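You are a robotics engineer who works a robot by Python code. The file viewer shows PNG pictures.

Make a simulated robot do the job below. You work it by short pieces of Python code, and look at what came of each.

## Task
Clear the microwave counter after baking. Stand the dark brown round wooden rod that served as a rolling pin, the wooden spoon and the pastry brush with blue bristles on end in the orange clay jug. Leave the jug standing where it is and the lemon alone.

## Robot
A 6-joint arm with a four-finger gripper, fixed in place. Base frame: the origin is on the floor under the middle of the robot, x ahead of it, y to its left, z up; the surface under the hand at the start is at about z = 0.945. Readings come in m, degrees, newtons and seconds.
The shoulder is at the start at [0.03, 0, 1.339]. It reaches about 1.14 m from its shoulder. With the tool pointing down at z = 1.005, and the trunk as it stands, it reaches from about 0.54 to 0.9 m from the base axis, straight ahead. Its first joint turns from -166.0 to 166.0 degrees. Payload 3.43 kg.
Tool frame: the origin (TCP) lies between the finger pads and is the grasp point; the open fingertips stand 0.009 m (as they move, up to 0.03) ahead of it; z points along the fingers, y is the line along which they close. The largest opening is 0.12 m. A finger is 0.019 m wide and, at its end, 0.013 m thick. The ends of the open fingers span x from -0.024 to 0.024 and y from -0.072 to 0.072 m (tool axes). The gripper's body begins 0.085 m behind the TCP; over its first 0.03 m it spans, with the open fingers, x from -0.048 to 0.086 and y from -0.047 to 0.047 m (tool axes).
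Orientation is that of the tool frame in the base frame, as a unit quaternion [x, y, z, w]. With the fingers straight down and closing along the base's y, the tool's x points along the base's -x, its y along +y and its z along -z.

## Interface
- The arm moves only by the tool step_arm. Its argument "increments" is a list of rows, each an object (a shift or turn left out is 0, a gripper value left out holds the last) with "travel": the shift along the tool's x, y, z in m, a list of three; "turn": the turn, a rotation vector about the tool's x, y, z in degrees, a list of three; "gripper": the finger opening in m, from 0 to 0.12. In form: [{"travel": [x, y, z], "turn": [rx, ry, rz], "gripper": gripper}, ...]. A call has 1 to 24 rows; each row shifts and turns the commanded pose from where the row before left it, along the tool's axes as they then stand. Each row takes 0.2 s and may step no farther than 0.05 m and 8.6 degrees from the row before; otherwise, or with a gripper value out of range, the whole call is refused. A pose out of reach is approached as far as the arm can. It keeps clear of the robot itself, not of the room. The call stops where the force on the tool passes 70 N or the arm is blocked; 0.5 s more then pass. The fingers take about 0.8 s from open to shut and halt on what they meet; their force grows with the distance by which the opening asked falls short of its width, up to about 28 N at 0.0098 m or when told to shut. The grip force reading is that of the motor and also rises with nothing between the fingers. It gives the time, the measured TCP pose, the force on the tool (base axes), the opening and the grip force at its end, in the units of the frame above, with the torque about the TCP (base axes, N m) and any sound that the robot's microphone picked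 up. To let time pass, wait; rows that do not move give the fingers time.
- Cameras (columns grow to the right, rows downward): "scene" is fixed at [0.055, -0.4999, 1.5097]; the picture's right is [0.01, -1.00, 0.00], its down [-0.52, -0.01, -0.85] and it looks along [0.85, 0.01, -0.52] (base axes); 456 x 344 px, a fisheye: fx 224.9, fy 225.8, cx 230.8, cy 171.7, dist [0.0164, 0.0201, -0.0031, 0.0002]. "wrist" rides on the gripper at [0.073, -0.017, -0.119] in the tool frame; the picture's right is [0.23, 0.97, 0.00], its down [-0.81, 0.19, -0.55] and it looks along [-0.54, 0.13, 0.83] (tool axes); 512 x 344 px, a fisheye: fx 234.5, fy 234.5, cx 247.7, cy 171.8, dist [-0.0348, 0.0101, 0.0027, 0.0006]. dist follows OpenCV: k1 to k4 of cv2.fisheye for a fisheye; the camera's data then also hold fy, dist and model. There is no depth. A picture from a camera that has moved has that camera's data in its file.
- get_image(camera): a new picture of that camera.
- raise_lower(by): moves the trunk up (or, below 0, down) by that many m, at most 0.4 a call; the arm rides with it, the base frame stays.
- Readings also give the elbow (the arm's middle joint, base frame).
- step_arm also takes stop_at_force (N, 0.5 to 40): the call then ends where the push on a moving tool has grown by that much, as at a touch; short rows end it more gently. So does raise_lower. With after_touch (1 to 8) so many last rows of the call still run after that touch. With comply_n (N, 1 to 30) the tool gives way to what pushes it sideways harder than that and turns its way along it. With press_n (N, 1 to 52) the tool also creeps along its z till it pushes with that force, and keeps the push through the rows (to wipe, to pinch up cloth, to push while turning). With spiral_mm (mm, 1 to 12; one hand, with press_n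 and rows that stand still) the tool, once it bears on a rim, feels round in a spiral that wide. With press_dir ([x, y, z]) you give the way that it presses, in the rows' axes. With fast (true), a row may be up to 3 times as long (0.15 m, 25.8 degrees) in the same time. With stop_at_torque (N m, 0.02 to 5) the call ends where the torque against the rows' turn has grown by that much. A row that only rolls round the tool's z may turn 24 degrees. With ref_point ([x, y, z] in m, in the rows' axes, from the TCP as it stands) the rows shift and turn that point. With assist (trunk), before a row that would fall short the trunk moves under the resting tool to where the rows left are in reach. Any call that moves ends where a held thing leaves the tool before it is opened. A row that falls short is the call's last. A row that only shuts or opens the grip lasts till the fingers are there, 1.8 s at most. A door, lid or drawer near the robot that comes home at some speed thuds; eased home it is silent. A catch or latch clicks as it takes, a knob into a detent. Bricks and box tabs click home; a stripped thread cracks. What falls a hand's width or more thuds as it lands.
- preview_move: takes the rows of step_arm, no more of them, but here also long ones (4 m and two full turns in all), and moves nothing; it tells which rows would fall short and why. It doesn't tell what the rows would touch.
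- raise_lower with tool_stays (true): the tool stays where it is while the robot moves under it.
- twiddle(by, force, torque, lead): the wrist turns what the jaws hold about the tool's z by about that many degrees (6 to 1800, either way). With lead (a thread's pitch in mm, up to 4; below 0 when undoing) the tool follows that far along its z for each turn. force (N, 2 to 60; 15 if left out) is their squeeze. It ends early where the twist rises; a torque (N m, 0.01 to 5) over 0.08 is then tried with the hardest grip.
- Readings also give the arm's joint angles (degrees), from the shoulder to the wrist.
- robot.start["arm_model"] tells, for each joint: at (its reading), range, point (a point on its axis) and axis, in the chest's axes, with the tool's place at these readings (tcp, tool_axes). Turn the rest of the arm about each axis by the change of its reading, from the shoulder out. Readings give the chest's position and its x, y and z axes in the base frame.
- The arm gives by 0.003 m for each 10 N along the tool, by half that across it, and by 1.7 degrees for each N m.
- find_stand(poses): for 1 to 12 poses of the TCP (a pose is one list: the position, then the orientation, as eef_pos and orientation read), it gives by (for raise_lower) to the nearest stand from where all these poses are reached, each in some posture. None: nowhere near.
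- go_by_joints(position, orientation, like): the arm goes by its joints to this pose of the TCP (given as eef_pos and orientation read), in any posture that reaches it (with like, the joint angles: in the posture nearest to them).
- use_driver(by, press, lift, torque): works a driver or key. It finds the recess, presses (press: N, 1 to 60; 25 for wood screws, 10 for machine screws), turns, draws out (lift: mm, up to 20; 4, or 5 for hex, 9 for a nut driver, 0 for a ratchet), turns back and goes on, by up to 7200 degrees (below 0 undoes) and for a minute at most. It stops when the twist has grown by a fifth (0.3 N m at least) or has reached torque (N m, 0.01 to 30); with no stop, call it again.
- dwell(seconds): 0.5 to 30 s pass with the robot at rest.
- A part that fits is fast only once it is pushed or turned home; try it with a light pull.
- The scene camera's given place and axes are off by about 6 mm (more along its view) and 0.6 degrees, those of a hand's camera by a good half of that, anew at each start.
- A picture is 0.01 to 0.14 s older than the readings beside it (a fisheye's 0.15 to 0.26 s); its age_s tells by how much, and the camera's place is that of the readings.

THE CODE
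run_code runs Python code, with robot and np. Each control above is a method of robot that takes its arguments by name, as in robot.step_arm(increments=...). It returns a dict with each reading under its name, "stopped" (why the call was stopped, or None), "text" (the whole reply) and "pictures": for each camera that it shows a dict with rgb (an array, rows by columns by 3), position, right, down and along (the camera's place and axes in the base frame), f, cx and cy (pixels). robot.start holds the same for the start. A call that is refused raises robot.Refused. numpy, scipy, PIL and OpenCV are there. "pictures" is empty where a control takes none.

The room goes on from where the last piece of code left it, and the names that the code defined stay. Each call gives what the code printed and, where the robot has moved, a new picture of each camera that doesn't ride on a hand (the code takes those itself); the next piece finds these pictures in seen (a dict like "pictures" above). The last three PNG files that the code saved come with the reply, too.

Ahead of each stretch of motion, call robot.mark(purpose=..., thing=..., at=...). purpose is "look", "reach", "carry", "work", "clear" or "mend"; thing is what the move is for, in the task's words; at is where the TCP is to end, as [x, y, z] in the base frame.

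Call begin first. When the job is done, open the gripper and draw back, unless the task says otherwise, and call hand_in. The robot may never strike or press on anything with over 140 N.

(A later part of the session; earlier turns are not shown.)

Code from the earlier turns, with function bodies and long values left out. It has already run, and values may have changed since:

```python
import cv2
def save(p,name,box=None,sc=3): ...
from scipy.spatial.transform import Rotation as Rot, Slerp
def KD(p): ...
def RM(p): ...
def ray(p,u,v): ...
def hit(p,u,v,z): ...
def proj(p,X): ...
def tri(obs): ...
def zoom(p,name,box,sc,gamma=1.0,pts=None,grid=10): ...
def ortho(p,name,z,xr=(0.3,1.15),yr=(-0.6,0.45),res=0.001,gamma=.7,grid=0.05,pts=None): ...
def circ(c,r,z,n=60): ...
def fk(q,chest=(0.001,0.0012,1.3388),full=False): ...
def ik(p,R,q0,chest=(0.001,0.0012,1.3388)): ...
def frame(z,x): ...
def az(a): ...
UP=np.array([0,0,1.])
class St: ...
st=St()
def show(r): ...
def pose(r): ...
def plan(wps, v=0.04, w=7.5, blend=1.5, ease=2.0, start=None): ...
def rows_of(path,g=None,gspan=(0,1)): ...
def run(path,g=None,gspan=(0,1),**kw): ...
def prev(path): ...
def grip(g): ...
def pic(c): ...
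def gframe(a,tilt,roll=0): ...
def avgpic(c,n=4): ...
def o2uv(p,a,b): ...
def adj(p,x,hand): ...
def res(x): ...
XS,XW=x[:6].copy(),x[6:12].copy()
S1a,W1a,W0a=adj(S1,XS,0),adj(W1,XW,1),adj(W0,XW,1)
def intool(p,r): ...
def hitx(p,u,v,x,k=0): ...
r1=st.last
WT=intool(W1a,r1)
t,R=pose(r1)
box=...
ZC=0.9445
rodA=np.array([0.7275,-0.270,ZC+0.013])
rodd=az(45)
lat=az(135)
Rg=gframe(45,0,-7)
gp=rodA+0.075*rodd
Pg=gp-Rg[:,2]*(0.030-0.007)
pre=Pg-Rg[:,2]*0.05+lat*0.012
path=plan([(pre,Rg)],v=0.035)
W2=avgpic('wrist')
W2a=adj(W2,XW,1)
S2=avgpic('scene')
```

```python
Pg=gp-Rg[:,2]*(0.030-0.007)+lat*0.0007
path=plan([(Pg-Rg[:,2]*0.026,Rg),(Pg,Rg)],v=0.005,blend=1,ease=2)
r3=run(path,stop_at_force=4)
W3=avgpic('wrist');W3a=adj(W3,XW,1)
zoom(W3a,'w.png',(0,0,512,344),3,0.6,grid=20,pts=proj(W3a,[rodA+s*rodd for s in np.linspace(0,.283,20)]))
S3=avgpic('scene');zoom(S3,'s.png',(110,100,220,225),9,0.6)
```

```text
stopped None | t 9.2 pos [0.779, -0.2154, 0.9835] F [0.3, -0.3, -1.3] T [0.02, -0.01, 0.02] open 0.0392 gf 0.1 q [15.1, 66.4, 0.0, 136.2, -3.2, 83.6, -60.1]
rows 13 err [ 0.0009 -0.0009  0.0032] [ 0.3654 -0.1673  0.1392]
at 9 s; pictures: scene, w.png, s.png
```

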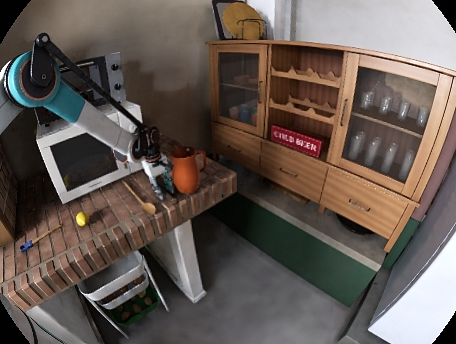

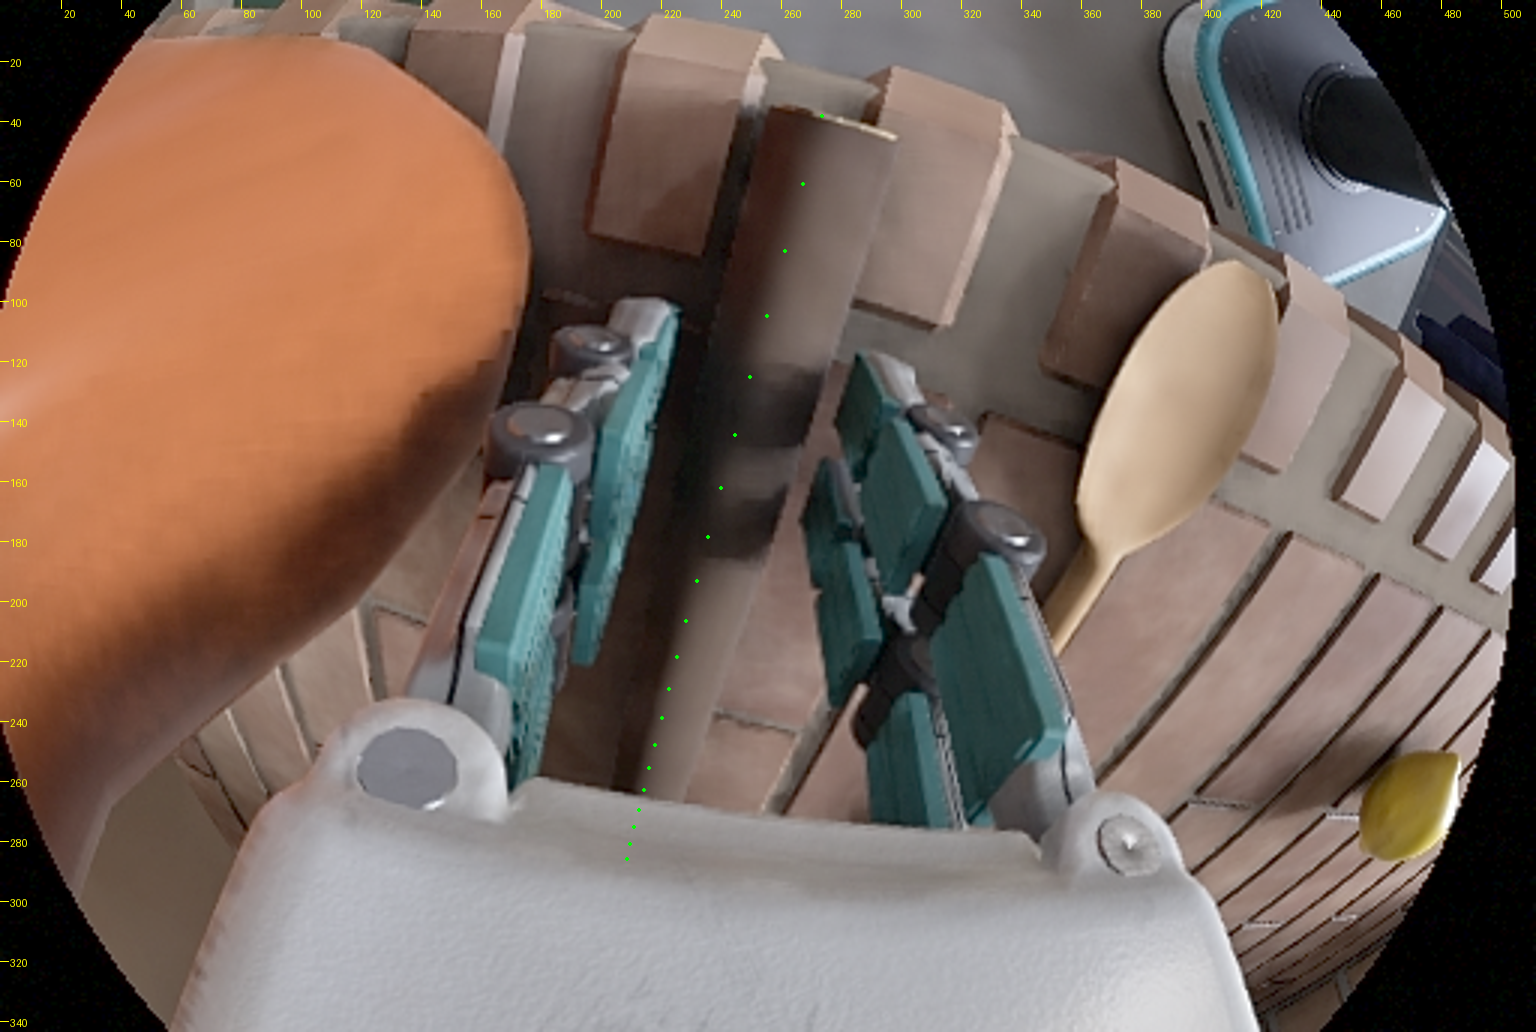

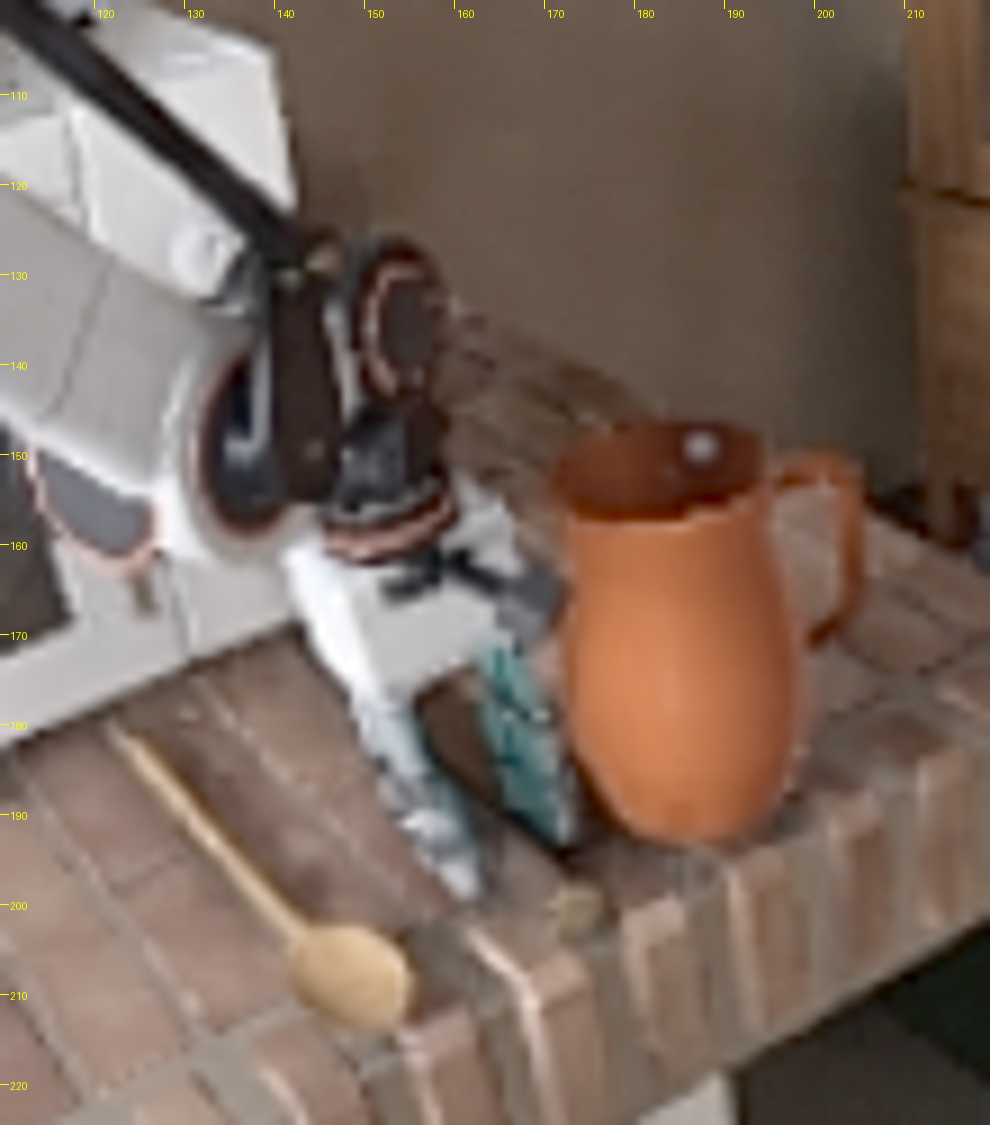

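```python
print(tri([(W2a,287.5,88),(W3a,312.5,109),(W1a,237.5,58)]))
print(tri([(W2a,390.5,128.5),(W3a,424.5,157),(W1a,303,75)]))
print(tri([(W2a,271.5,37.5),(W3a,298,45.3),(W1a,226,36.3)]))
def oimg(p,z,xr,yr,res=0.0005):
    xs=np.arange(xr[1],xr[0],-res);ys=np.arange(yr[1],yr[0],-res)
    X,Y=np.meshgrid(xs,ys,indexing='ij');uv=proj(p,np.stack([X.ravel(),Y.ravel(),np.full(X.size,z)],1)).astype(np.float32)
    a=cv2.remap(np.asarray(p['rgb']).astype(np.float32),uv[:,0].reshape(X.shape),uv[:,1].reshape(X.shape),cv2.INTER_CUBIC)
    return cv2.GaussianBlur(a,(0,0),2)-cv2.GaussianBlur(a,(0,0),12)
def bestz(a,b,xr,yr,zs=np.arange(.93,.962,.001)):
    c=[np.corrcoef(oimg(a,z,xr,yr).ravel(),oimg(b,z,xr,yr).ravel())[0,1] for z in zs];return zs[np.argmax(c)],max(c)
for a,b in((W1a,W2a),(W1a,W3a),(W2a,W3a)):
    print(bestz(a,b,(.59,.64),(-.14,-.07)),bestz(a,b,(.70,.73),(-.245,-.21)))
ortho(W3a,'o.png',0.9575,(0.62,0.94),(-0.34,0.02),0.0004,gamma=.55,grid=.02,pts=[rodA+s*rodd+k*lat for s in np.linspace(0,.283,20) for k in(-.013,.013)])
```

```text
(array([ 0.7276, -0.2157,  0.9469]), [np.float64(0.0010544620769141508), np.float64(0.0003843176717688913), np.float64(0.001322048231665655)])
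(array([ 0.6481, -0.1327,  0.9419]), [np.float64(0.0005639055483215747), np.float64(0.0008943177401054512), np.float64(0.0013379910302978712)])
(array([ 0.7171, -0.2607,  0.962 ]), [np.float64(0.0005136906489234805), np.float64(0.0010061536482405932), np.float64(0.001230731178927074)])
(np.float64(0.9500000000000001), np.float64(0.6847374332334791)) (np.float64(0.9590000000000001), np.float64(0.794137731529625))
(np.float64(0.9460000000000001), np.float64(0.6797130318139741)) (np.float64(0.9510000000000001), np.float64(0.8562628241700049))
(np.float64(0.9420000000000001), np.float64(0.9616913830231872)) (np.float64(0.9430000000000001), np.float64(0.96296867967878))
at 9 s; pictures: o.png
```

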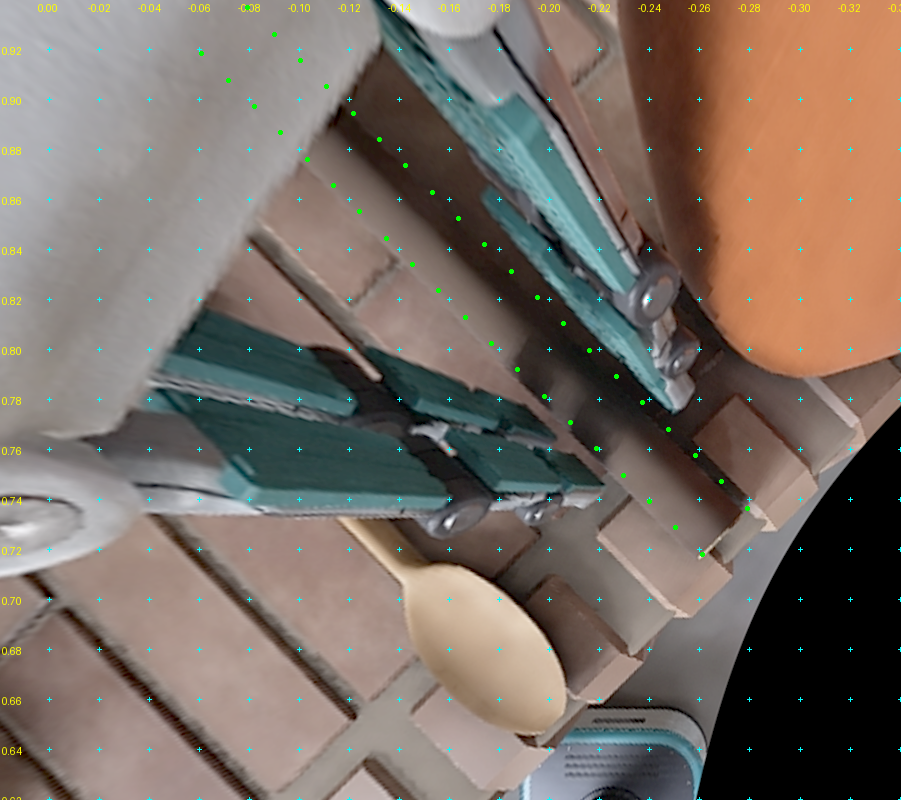

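```python
def sync(): st.p,st.R=pose(st.last)
sync()
path=plan([(st.p+np.array([0,0,-.004])+lat*0.0015,st.R)],v=0.003,ease=0)
r=run(path,stop_at_force=4)
if not r['stopped']:
    rg=grip(0.0);sync()
    W4=avgpic('wrist');W4a=adj(W4,XW,1)
    zoom(W4a,'w.png',(0,0,512,344),3,0.6,grid=20,pts=proj(W4a,[rodA+s*rodd for s in np.linspace(0,.283,20)]))
```

```text
stopped None | t 10.1 pos [0.7777, -0.2136, 0.9783] F [-0.5, 0.5, -0.1] T [0.01, 0.01, 0.0] open 0.0392 gf 0.1 q [15.1, 66.7, 0.0, 136.7, -3.2, 83.6, -60.1]
rows 2 err [-0.0002  0.0007 -0.0012] [ 0.  0. -0.]
stopped None | t 10.6 pos [0.7766, -0.215, 0.9776] F [-0.5, -0.8, 0.2] T [0.05, -0.07, -0.03] open 0.0289 gf 27.9 q [15.1, 66.9, 0.0, 136.6, -3.1, 83.7, -60.1]
at 11 s; pictures: scene, w.png
```

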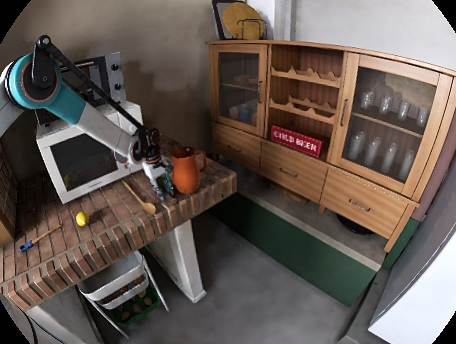

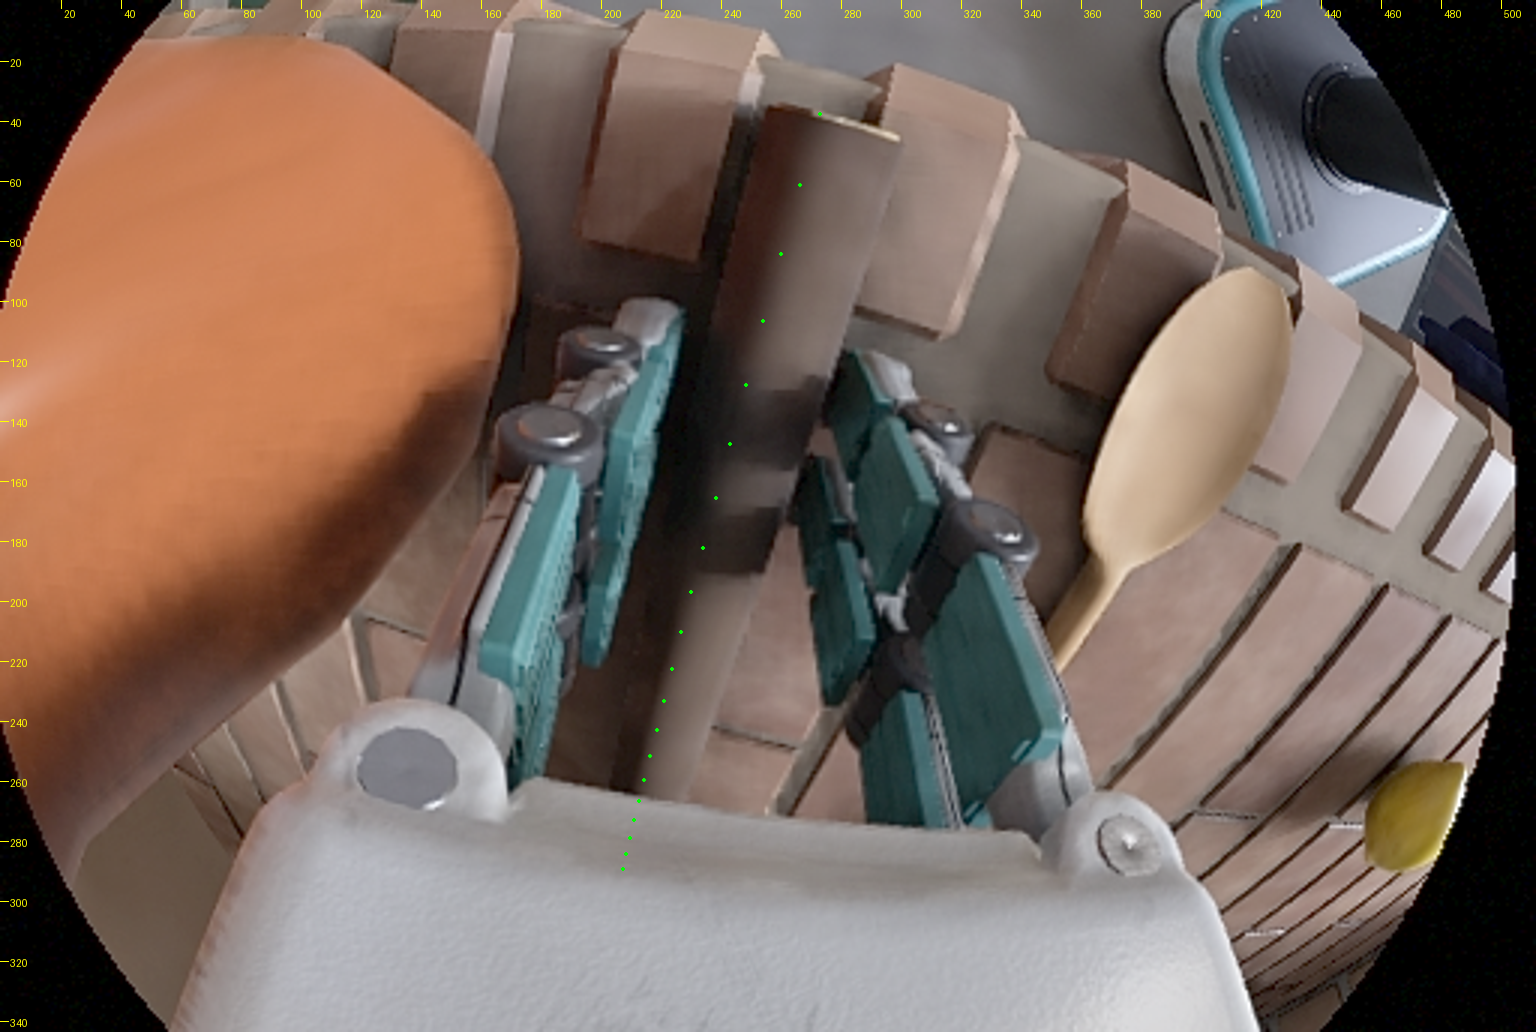

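```python
W4=avgpic('wrist');W4a=adj(W4,XW,1);print(W4['position'],W4['age_s'])
zoom(W4a,'w.png',(130,20,390,280),5,0.5,grid=20)
```

```text
[ 0.7256 -0.2679  1.0974] 0.241
at 11 s; pictures: w.png
```

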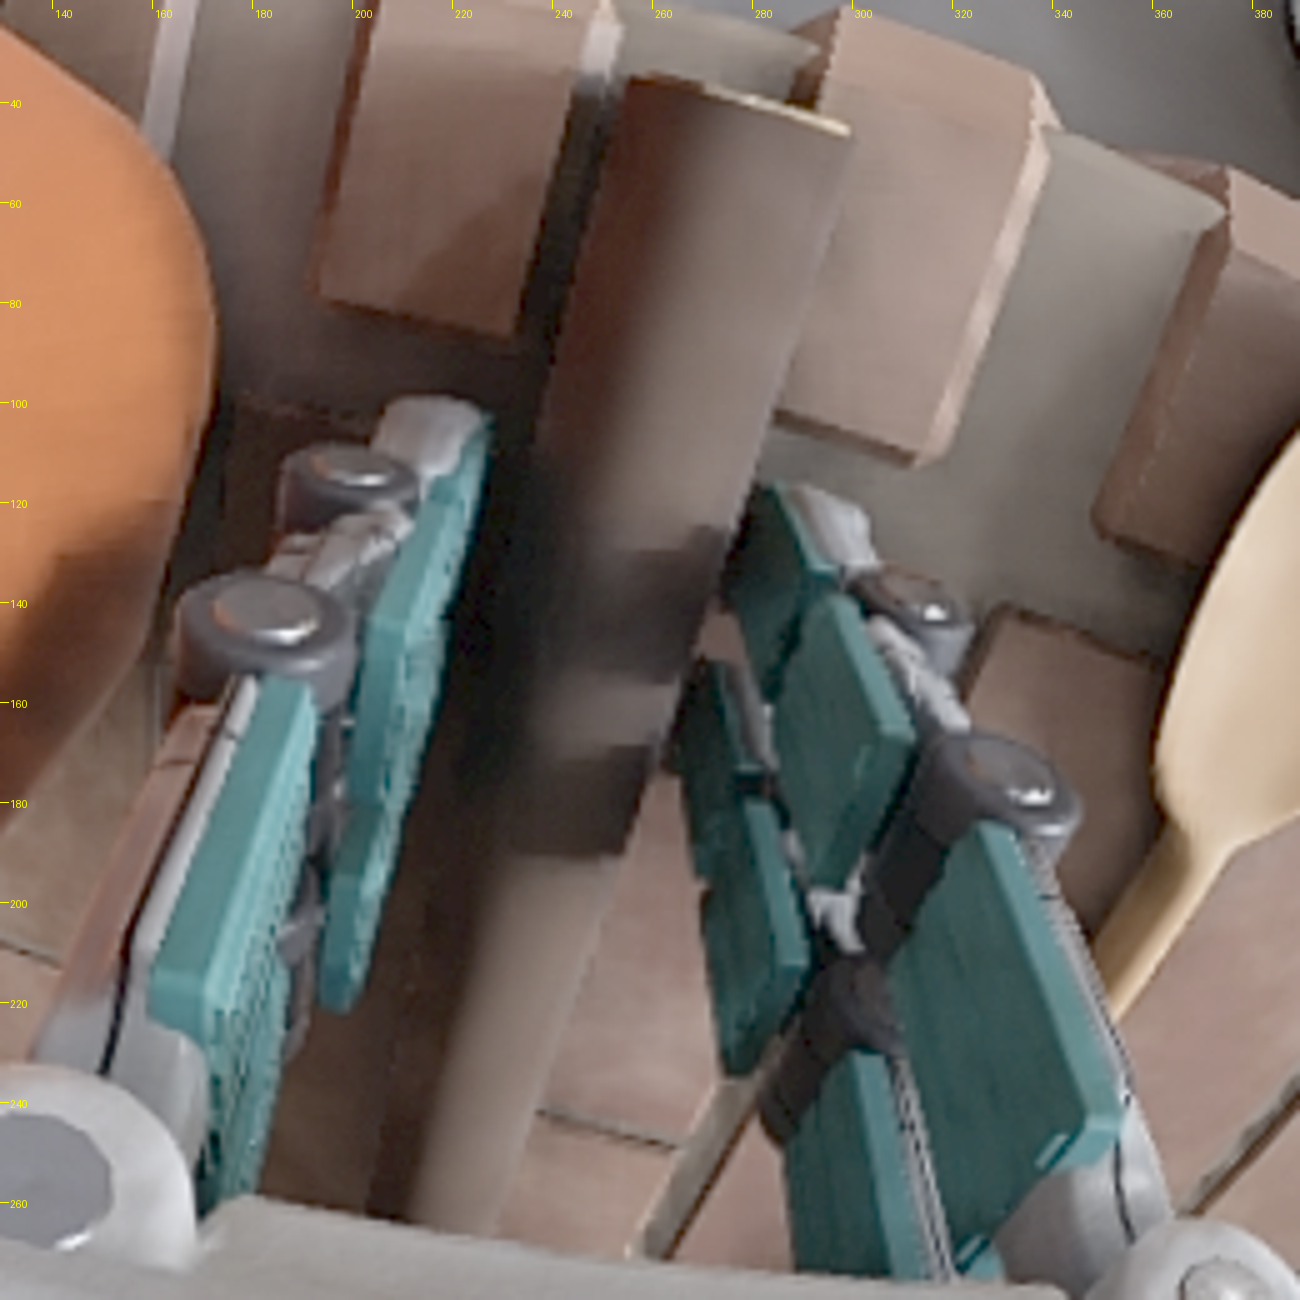

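```python
r=robot.dwell(seconds=0.5);st.last=r;show(r);sync()
W4=avgpic('wrist');W4a=adj(W4,XW,1);print(W4['position'],W4['age_s'])
zoom(W4a,'w.png',(130,20,390,280),5,0.5,grid=20)
```

```text
stopped None | t 11.1 pos [0.7766, -0.215, 0.9776] F [-0.5, -0.7, -1.4] T [-0.04, -0.01, 0.04] open 0.0289 gf 27.9 q [15.1, 66.8, 0.0, 136.6, -3.1, 83.7, -60.1]
[ 0.7256 -0.2679  1.0974] 0.253
at 11 s; pictures: scene, w.png
```

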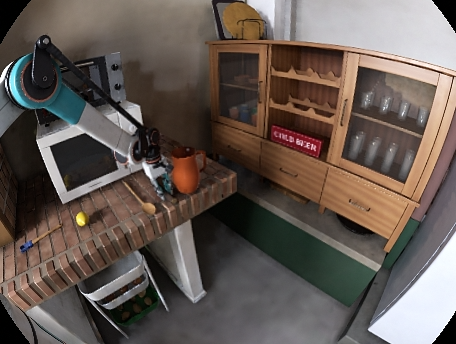

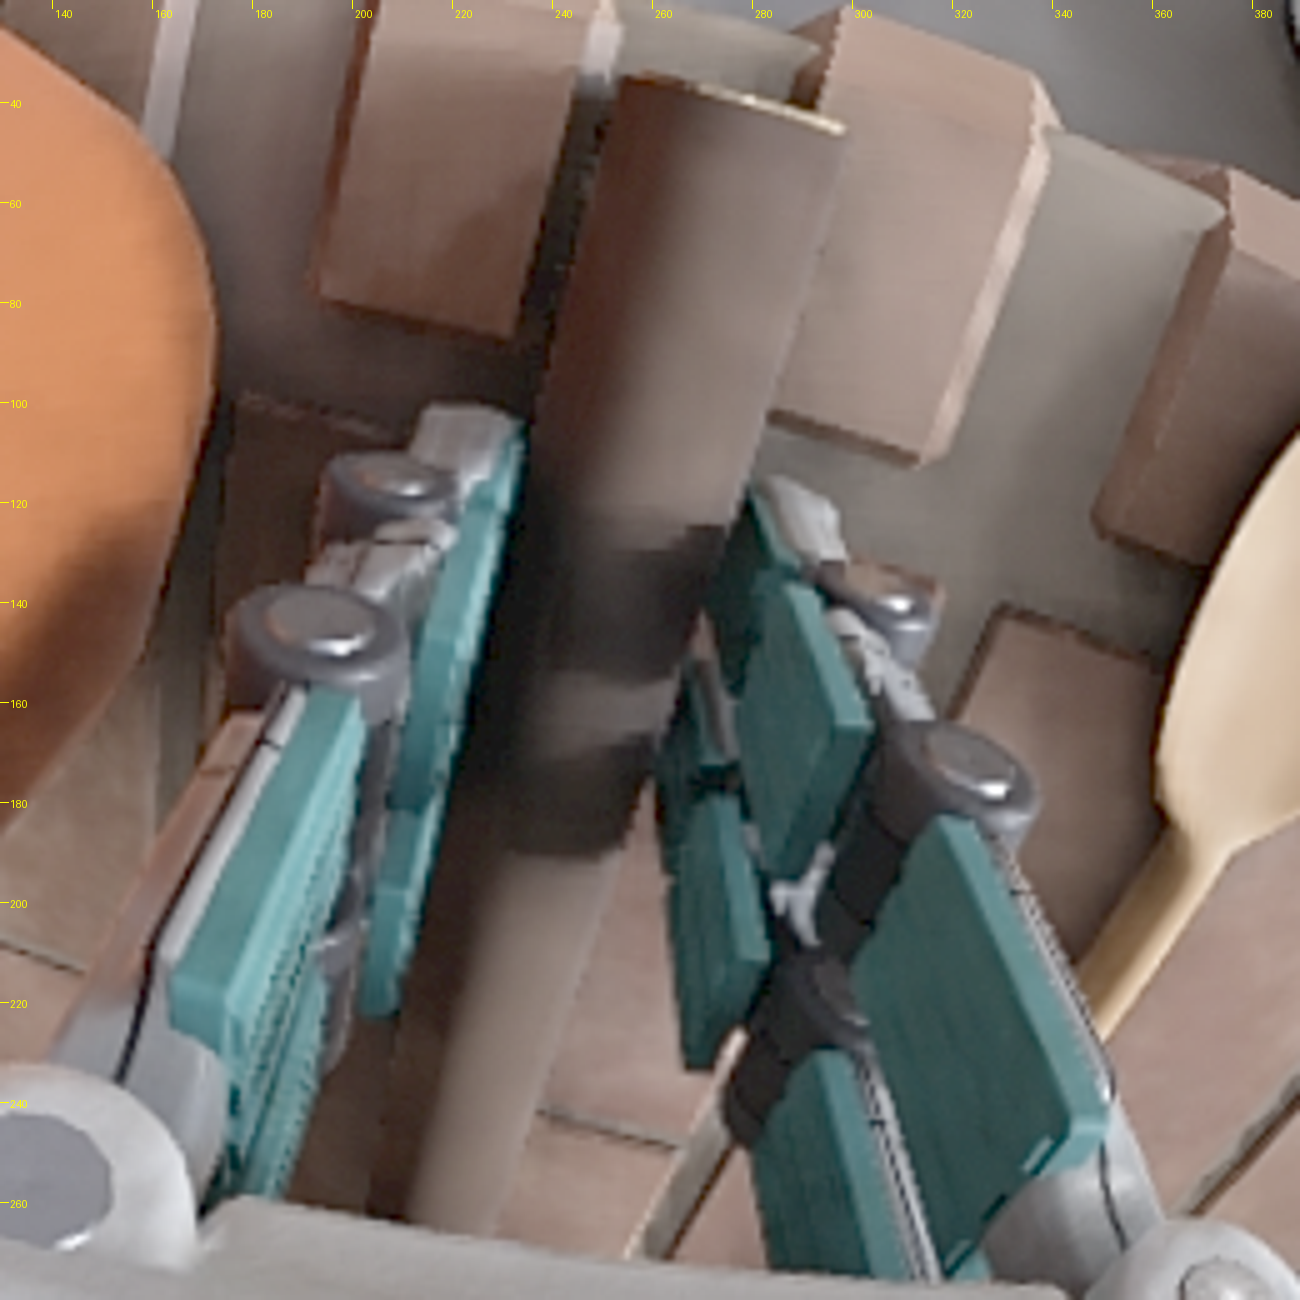

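```python
JC=np.array([0.840,-0.305,0.]);ZR=1.117
def iframe(phi,pitch):
    t=np.radians(pitch);return frame(az(phi)*np.cos(t)-UP*np.sin(t),UP)
def mid(Ra,Rb,f): return Slerp([0,1],Rot.from_matrix([Ra,Rb]))(f).as_matrix()
def jugdist(P):
    r=np.linalg.norm(P[:,:2]-JC[:2],axis=1);zz=np.linspace(.945,ZR,40);rr=np.interp(zz,[.945,.985,1.02,1.06,1.095,ZR],[.043,.059,.06,.053,.046,.052])
    return np.min(np.hypot(r[:,None]-rr,P[:,2:3]-zz))
def handpts(w):
    a=[[x,s*(w/2+t),z] for x in np.linspace(-.026,.026,5) for s in(-1,1) for z,t0 in((.03,.013),(.015,.016),(0,.021),(-.018,.02),(-.035,.022)) for t in(0,t0)]
    a+=[[x,y,z] for x in(-.048,0,.048) for y in np.linspace(-.047,.047,5) for z in np.linspace(-.085,-.24,9)]+[[.09,-.017,-.119],[.09,-.04,-.119]]
    return np.array(a)
def check(path,item,w,rad):
    q=np.array([15,65,0,60,0,70,-60.])
    for p,R in path:
        I=p+item@R.T;H=p+handpts(w)@R.T;n=np.array([.676,.737,0])
        q,e=ik(p,R,q)
        print(p,'item: jug %.3f mw %.3f zmin %.3f | hand: jug %.3f mw %.3f'%(jugdist(I)-rad,.6375-(I@n).max(),I[:,2].min(),jugdist(H),.6375-(H@n).max()),q.round(0))
rodT=np.array([[x,0,.019] for x in np.linspace(.074,-.215,30)])
PHI=-55;Ri=iframe(PHI,12)
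foot=JC+UP*1.155
Pa=foot-Ri@rodT[-1];print(Pa)
p0=st.p.copy()
wps=[(p0+UP*.03+lat*.008-rodd*.003,st.R),(p0+UP*.10+lat*.025-rodd*.02,st.R),(np.array([.775,-.225,1.335]),mid(st.R,Ri,.78)),(Pa,Ri)]
path=plan(wps,v=.035,w=7.5,blend=1.5,ease=2.5)
check(path,rodT,.029,.0145);prev(path)
```

```text
[ 0.855  -0.3264  1.3693]
[ 0.775  -0.2143  0.9838] item: jug 0.038 mw 0.057 zmin 0.964 | hand: jug 0.016 mw 0.222 [ 15.  64.   0.  62.  -4.  59. -58.]
[ 0.7699 -0.2126  1.0022] item: jug 0.039 mw 0.059 zmin 0.983 | hand: jug 0.020 mw 0.224 [ 15.  62.   0.  64.  -4.  60. -58.]
[ 0.7603 -0.212   1.0317] item: jug 0.046 mw 0.065 zmin 1.012 | hand: jug 0.029 mw 0.230 [ 15.  58.   0.  67.  -4.  61. -59.]
[ 0.7528 -0.2117  1.0614] item: jug 0.053 mw 0.070 zmin 1.040 | hand: jug 0.039 mw 0.232 [ 15.  54.   0.  69.  -5.  62. -59.]
[ 0.7489 -0.2124  1.0886] item: jug 0.060 mw 0.074 zmin 1.058 | hand: jug 0.045 mw 0.226 [ 14.  51.   0.  70.  -8.  63. -59.]
[ 0.749  -0.2133  1.1132] item: jug 0.061 mw 0.078 zmin 1.068 | hand: jug 0.042 mw 0.210 [ 13.  49.   0.  71. -13.  64. -60.]
[ 0.7516 -0.2145  1.136 ] item: jug 0.053 mw 0.083 zmin 1.072 | hand: jug 0.038 mw 0.191 [ 11.  48.   0.  72. -19.  64. -61.]
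[ 0.7543 -0.2157  1.1589] item: jug 0.055 mw 0.090 zmin 1.076 | hand: jug 0.042 mw 0.174 [ 10.  46.   0.  72. -25.  65. -62.]
[ 0.757  -0.2169  1.1817] item: jug 0.063 mw 0.100 zmin 1.081 | hand: jug 0.056 mw 0.160 [  8.  45.   0.  73. -30.  65. -64.]
[ 0.7597 -0.2181  1.2046] item: jug 0.075 mw 0.112 zmin 1.086 | hand: jug 0.073 mw 0.148 [  7.  43.   0.  74. -36.  65. -65.]
[ 0.7624 -0.2193  1.2274] item: jug 0.087 mw 0.125 zmin 1.092 | hand: jug 0.091 mw 0.140 [  6.  42.   0.  75. -42.  65. -67.]
[ 0.765  -0.2205  1.2502] item: jug 0.097 mw 0.141 zmin 1.099 | hand: jug 0.109 mw 0.134 [  5.  40.   0.  76. -47.  64. -68.]
[ 0.7677 -0.2217  1.2731] item: jug 0.105 mw 0.158 zmin 1.107 | hand: jug 0.127 mw 0.132 [  4.  39.   0.  78. -53.  63. -70.]
[ 0.7704 -0.2229  1.2959] item: jug 0.109 mw 0.176 zmin 1.117 | hand: jug 0.146 mw 0.132 [  3.  37.   0.  79. -59.  61. -72.]
[ 0.7757 -0.2277  1.3167] item: jug 0.105 mw 0.195 zmin 1.127 | hand: jug 0.164 mw 0.137 [  3.  36.   0.  81. -64.  60. -74.]
[ 0.786  -0.2395  1.3333] item: jug 0.088 mw 0.215 zmin 1.135 | hand: jug 0.178 mw 0.145 [  4.  36.   0.  81. -70.  57. -75.]
[ 0.8013 -0.2584  1.3457] item: jug 0.058 mw 0.237 zmin 1.141 | hand: jug 0.190 mw 0.157 [  5.  37.   0.  80. -75.  54. -77.]
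[ 0.821  -0.2833  1.3547] item: jug 0.023 mw 0.258 zmin 1.145 | hand: jug 0.202 mw 0.172 [  7.  39.   0.  78. -80.  50. -79.]
[ 0.8396 -0.3069  1.3627] item: jug 0.023 mw 0.278 zmin 1.150 | hand: jug 0.212 mw 0.188 [  9.  41.   0.  76. -84.  46. -81.]
[ 0.8511 -0.3215  1.3676] item: jug 0.042 mw 0.290 zmin 1.154 | hand: jug 0.218 mw 0.198 [ 10.  42.   0.  74. -87.  44. -81.]
[ 0.855  -0.3264  1.3693] item: jug 0.050 mw 0.294 zmin 1.155 | hand: jug 0.221 mw 0.201 [ 11.  42.   0.  73. -88.  43. -82.]
21 every row is in reach
at 11 s; pictures: scene
```

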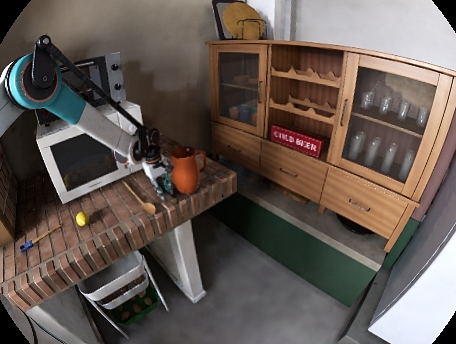

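```python
Pend=JC+UP*0.953-az(PHI)*0.008-Ri@rodT[-1]
robot.mark(purpose='carry',thing='dark brown round wooden rod',at=Pend.tolist())
r5=run(plan(wps[:2],v=.03,ease=2));sync()
W5=avgpic('wrist');W5a=adj(W5,XW,1);S5=avgpic('scene');S5a=adj(S5,XS,0)
I=st.p+rodT@st.R.T
zoom(W5a,'w.png',(0,0,512,344),2.5,0.6,grid=20,pts=proj(W5a,I));zoom(S5a,'s.png',(110,100,220,225),8,0.6,pts=proj(S5a,I[[0,-1]]))
```

```text
stopped None | t 12.8 pos [0.7461, -0.2096, 1.0771] F [0.0, -0.3, -1.3] T [-0.06, 0.08, -0.03] open 0.0289 gf 27.6 q [15.4, 53.5, 0.0, 133.1, -3.2, 83.7, -60.4]
rows 6 err [ 0.0013  0.0019 -0.0005] [-0.1934  0.1674 -0.0153]
at 13 s; pictures: scene, w.png, s.png
```

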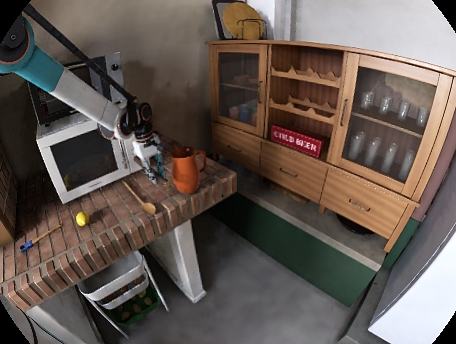

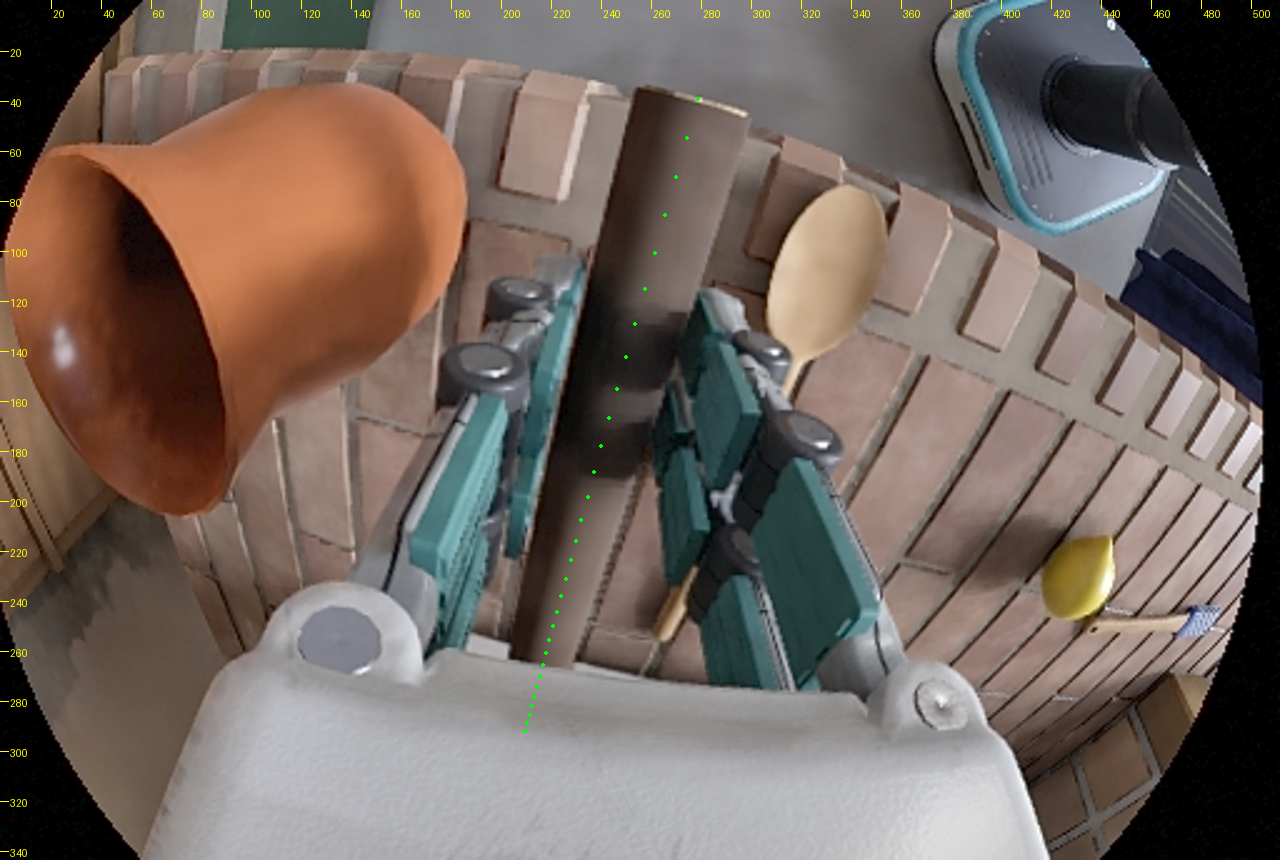

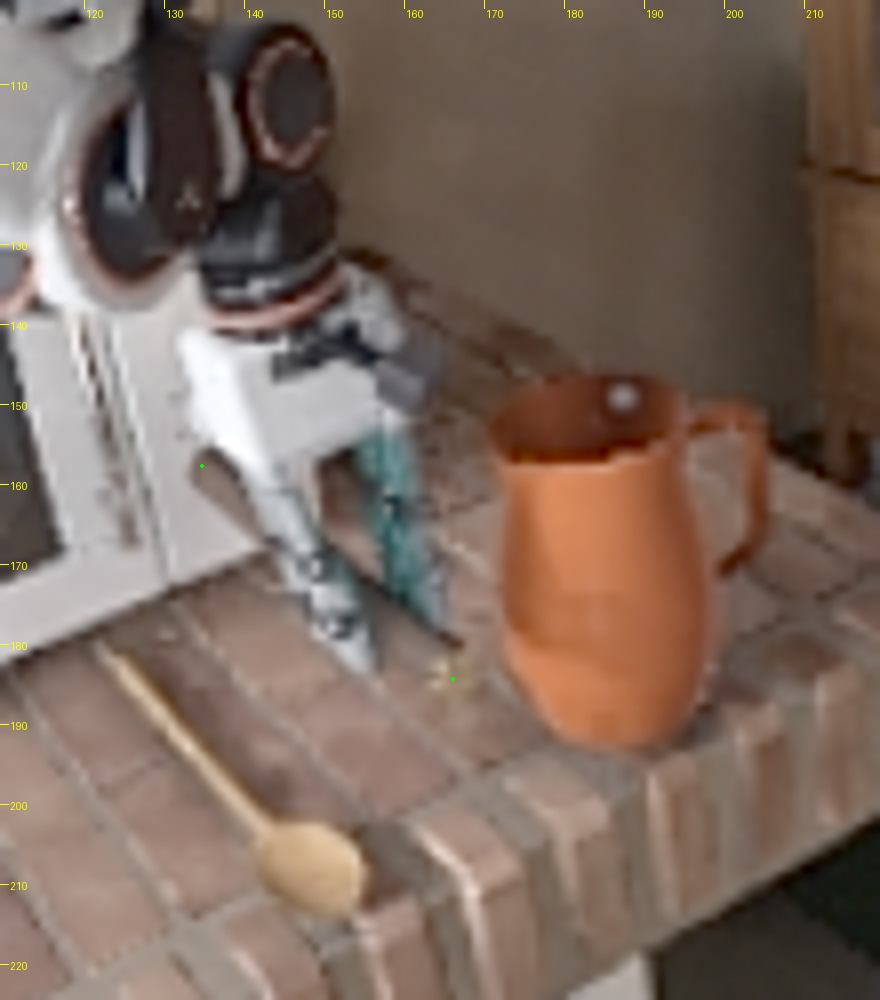

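```python
path=plan([(np.array([.772,-.235,1.345]),mid(st.R,Ri,.78)),(Pa,Ri)],v=.035,w=7.5,blend=1.5,ease=2.5)
r6=run(path);sync()
W6=avgpic('wrist');W6a=adj(W6,XW,1);S6=avgpic('scene');S6a=adj(S6,XS,0)
I=st.p+rodT@st.R.T
zoom(W6a,'w.png',(0,0,512,344),2.5,0.6,grid=20,pts=proj(W6a,np.vstack([I,circ(JC,.052,ZR)])));zoom(S6a,'s.png',(110,45,230,205),7,0.6,pts=proj(S6a,I[[0,-1]]))
```

```text
stopped None | t 16.5 pos [0.8546, -0.3269, 1.3711] F [-1.0, 0.8, -0.5] T [-0.01, -0.02, 0.02] open 0.0285 gf 27.7 q [10.9, 42.6, 0.0, 125.1, -73.5, 45.5, -101.5]
rows 17 err [-0.0004 -0.0005  0.0018] [-0.212  -0.1587 -0.1725]
at 17 s; pictures: scene, w.png, s.png
```

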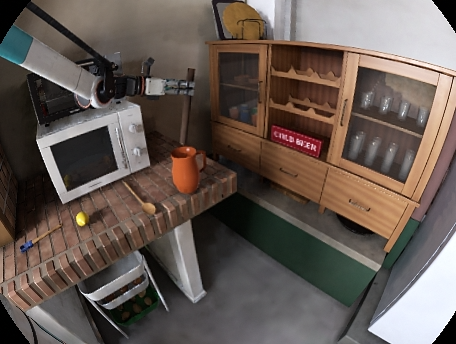

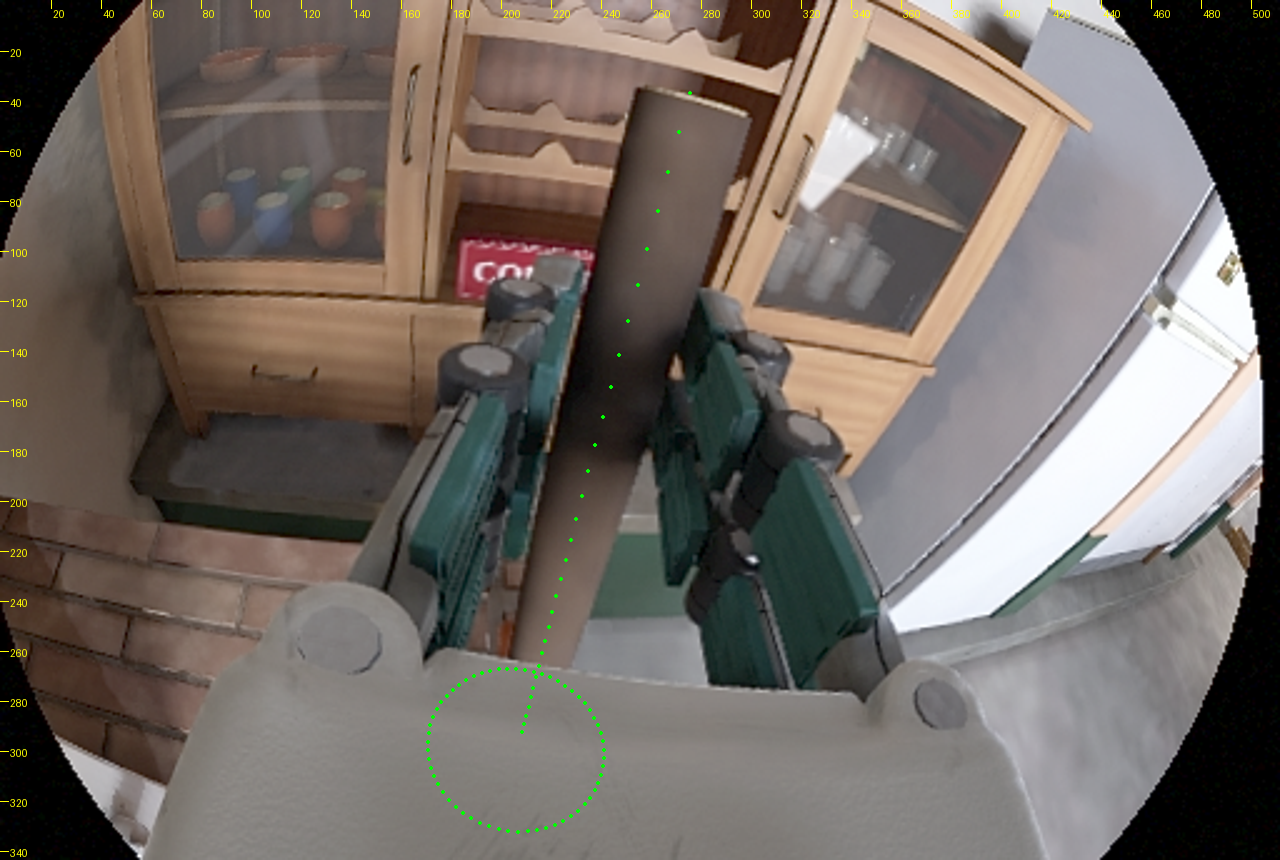

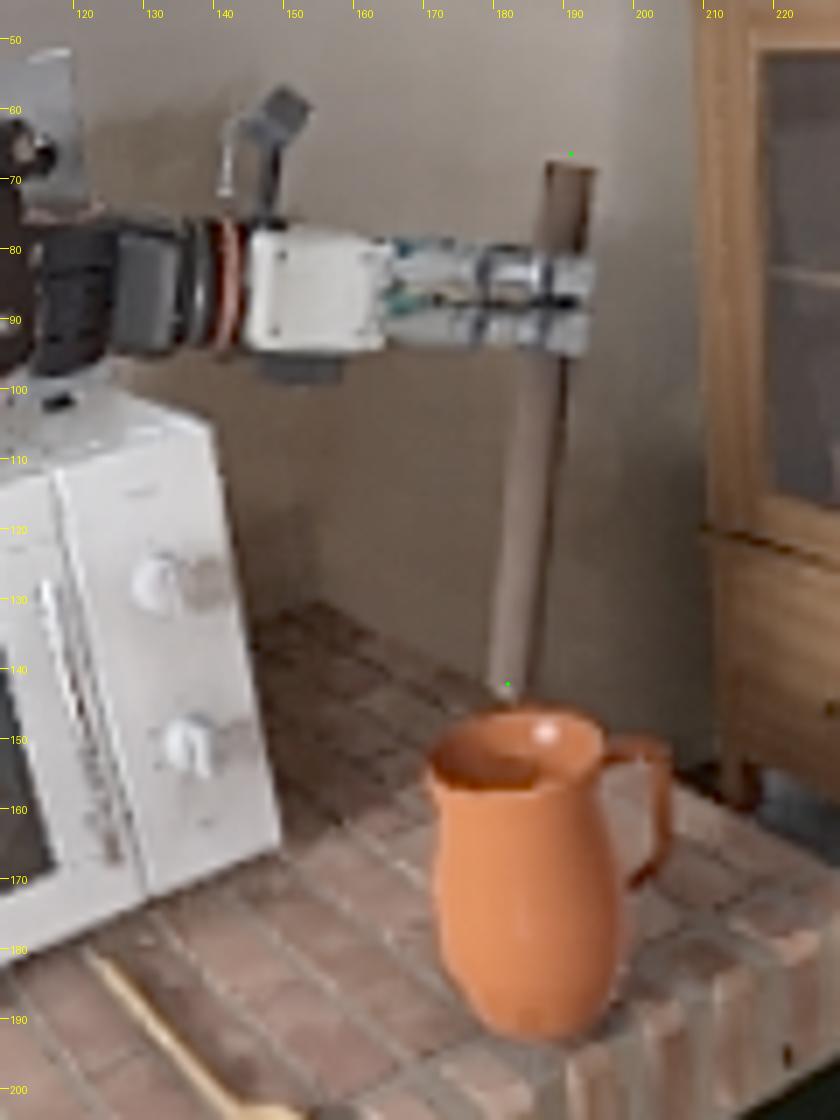

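```python
Pb=JC+UP*0.985-az(PHI)*0.008-Ri@rodT[-1]
r7=run(plan([(Pb,Ri)],v=.025,ease=2.5));sync()
W7=avgpic('wrist');W7a=adj(W7,XW,1);S7=avgpic('scene');S7a=adj(S7,XS,0)
I=st.p+rodT@st.R.T
zoom(W7a,'w.png',(100,100,400,300),4,0.6,grid=20,pts=proj(W7a,np.vstack([I,circ(JC,.052,ZR)])));zoom(S7a,'s.png',(110,45,230,205),7,0.6,pts=proj(S7a,I[[0,-1]]))
```

```text
stopped None | t 19.1 pos [0.8491, -0.3188, 1.1983] F [-0.4, 0.6, -0.7] T [0.01, -0.03, 0.01] open 0.0285 gf 28.3 q [10.4, 58.3, 0.0, 142.2, -73.0, 46.0, -101.9]
rows 10 err [-0.0013  0.001  -0.001 ] [ 0.2666  0.2186 -0.0589]
at 19 s; pictures: scene, w.png, s.png
```

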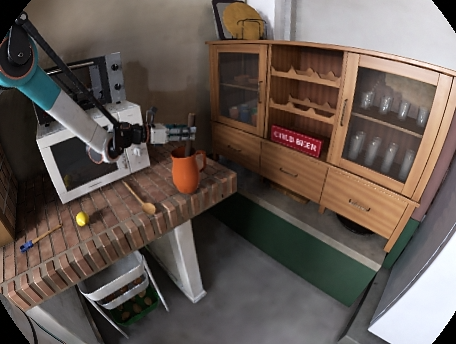

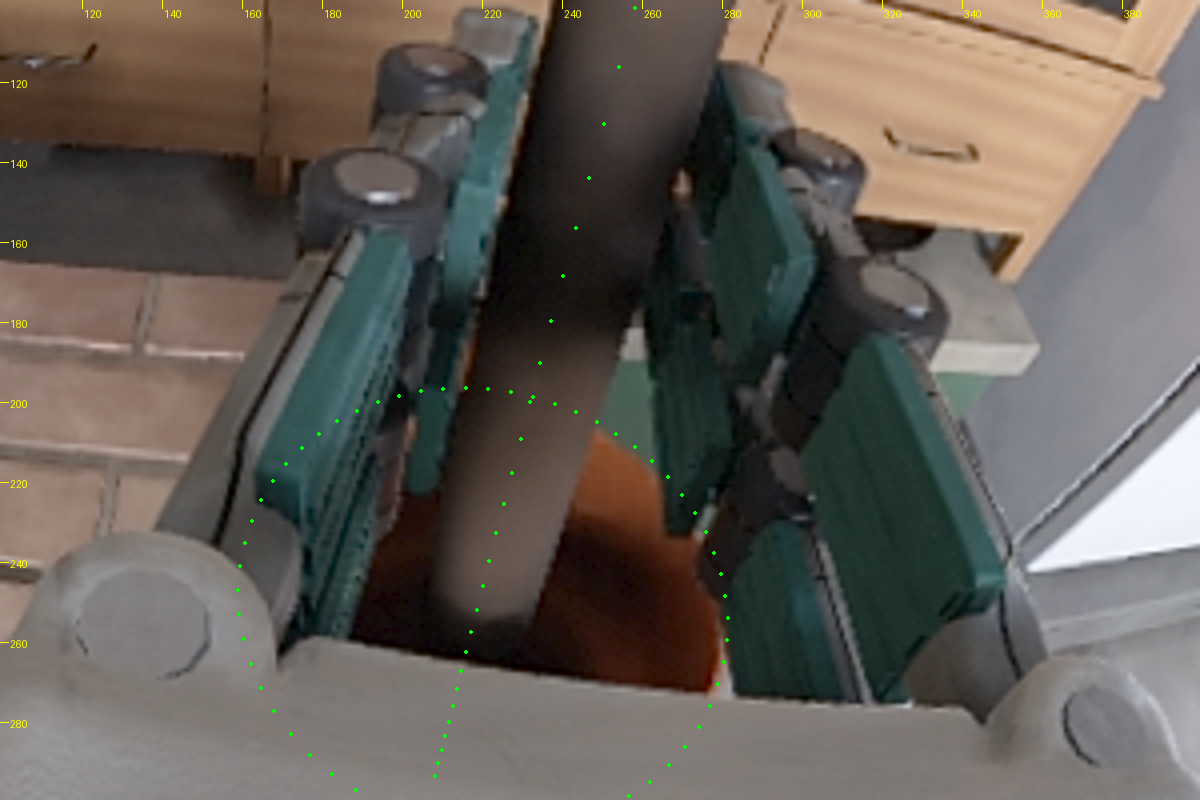

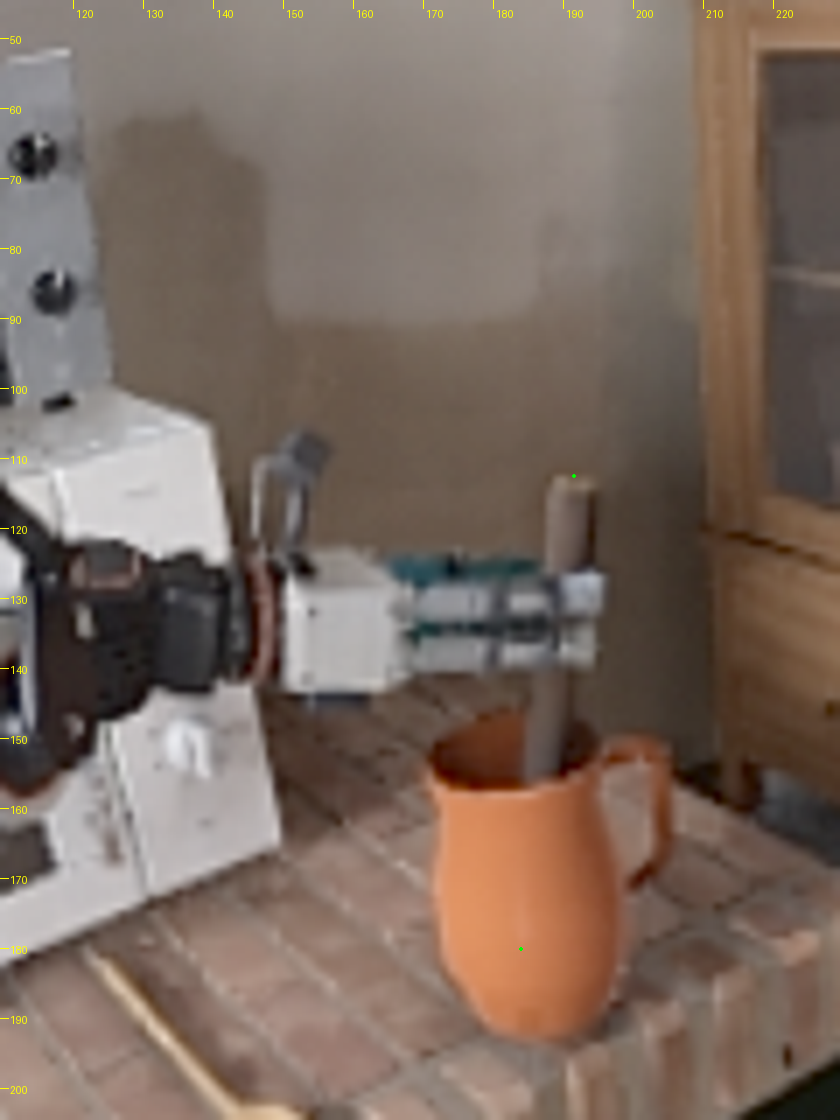

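```python
r8=run(plan([(st.p-UP*0.037,st.R)],v=.0028,ease=0),stop_at_force=2.5);sync()
print('foot',st.p+st.R@rodT[-1])
S8=avgpic('scene');S8a=adj(S8,XS,0);zoom(S8a,'s.png',(130,85,230,205),8,0.6,pts=proj(S8a,circ(JC,.052,ZR,30)))
```

```text
time_s: 22.4
eef_pos: [0.8496, -0.319, 1.1659]
orientation: [0.69, -0.361, 0.555, 0.291]
wrist_force: [0.2, -0.3, -1.2]
ft_torque: [0.02, 0.02, -0.02]
opening: 0.0278
grip_force: 27.9
joint angles: [10.3, 62.0, 0.0, 144.4, -73.0, 46.1, -101.8]
elbow: [0.3908, -0.0685, 1.5305]
joints allow a turn about the tool's z of: [270.0, -70.0]
trunk travel left (down, up): [-0.325, 0.215]
chest position: [0.0058, 0.0003, 1.3373]
chest axes: [[1.0, 0.0, -0.0042], [0.0, 1.0, 0.0003], [0.0042, -0.0003, 1.0]]
stopped in row 14: the force on the tool changed by as much as was asked; the commanded pose now lies on the row's line, as far along as the tool got
foot [ 0.8338 -0.2966  0.9518]
at 22 s; pictures: scene, s.png
```

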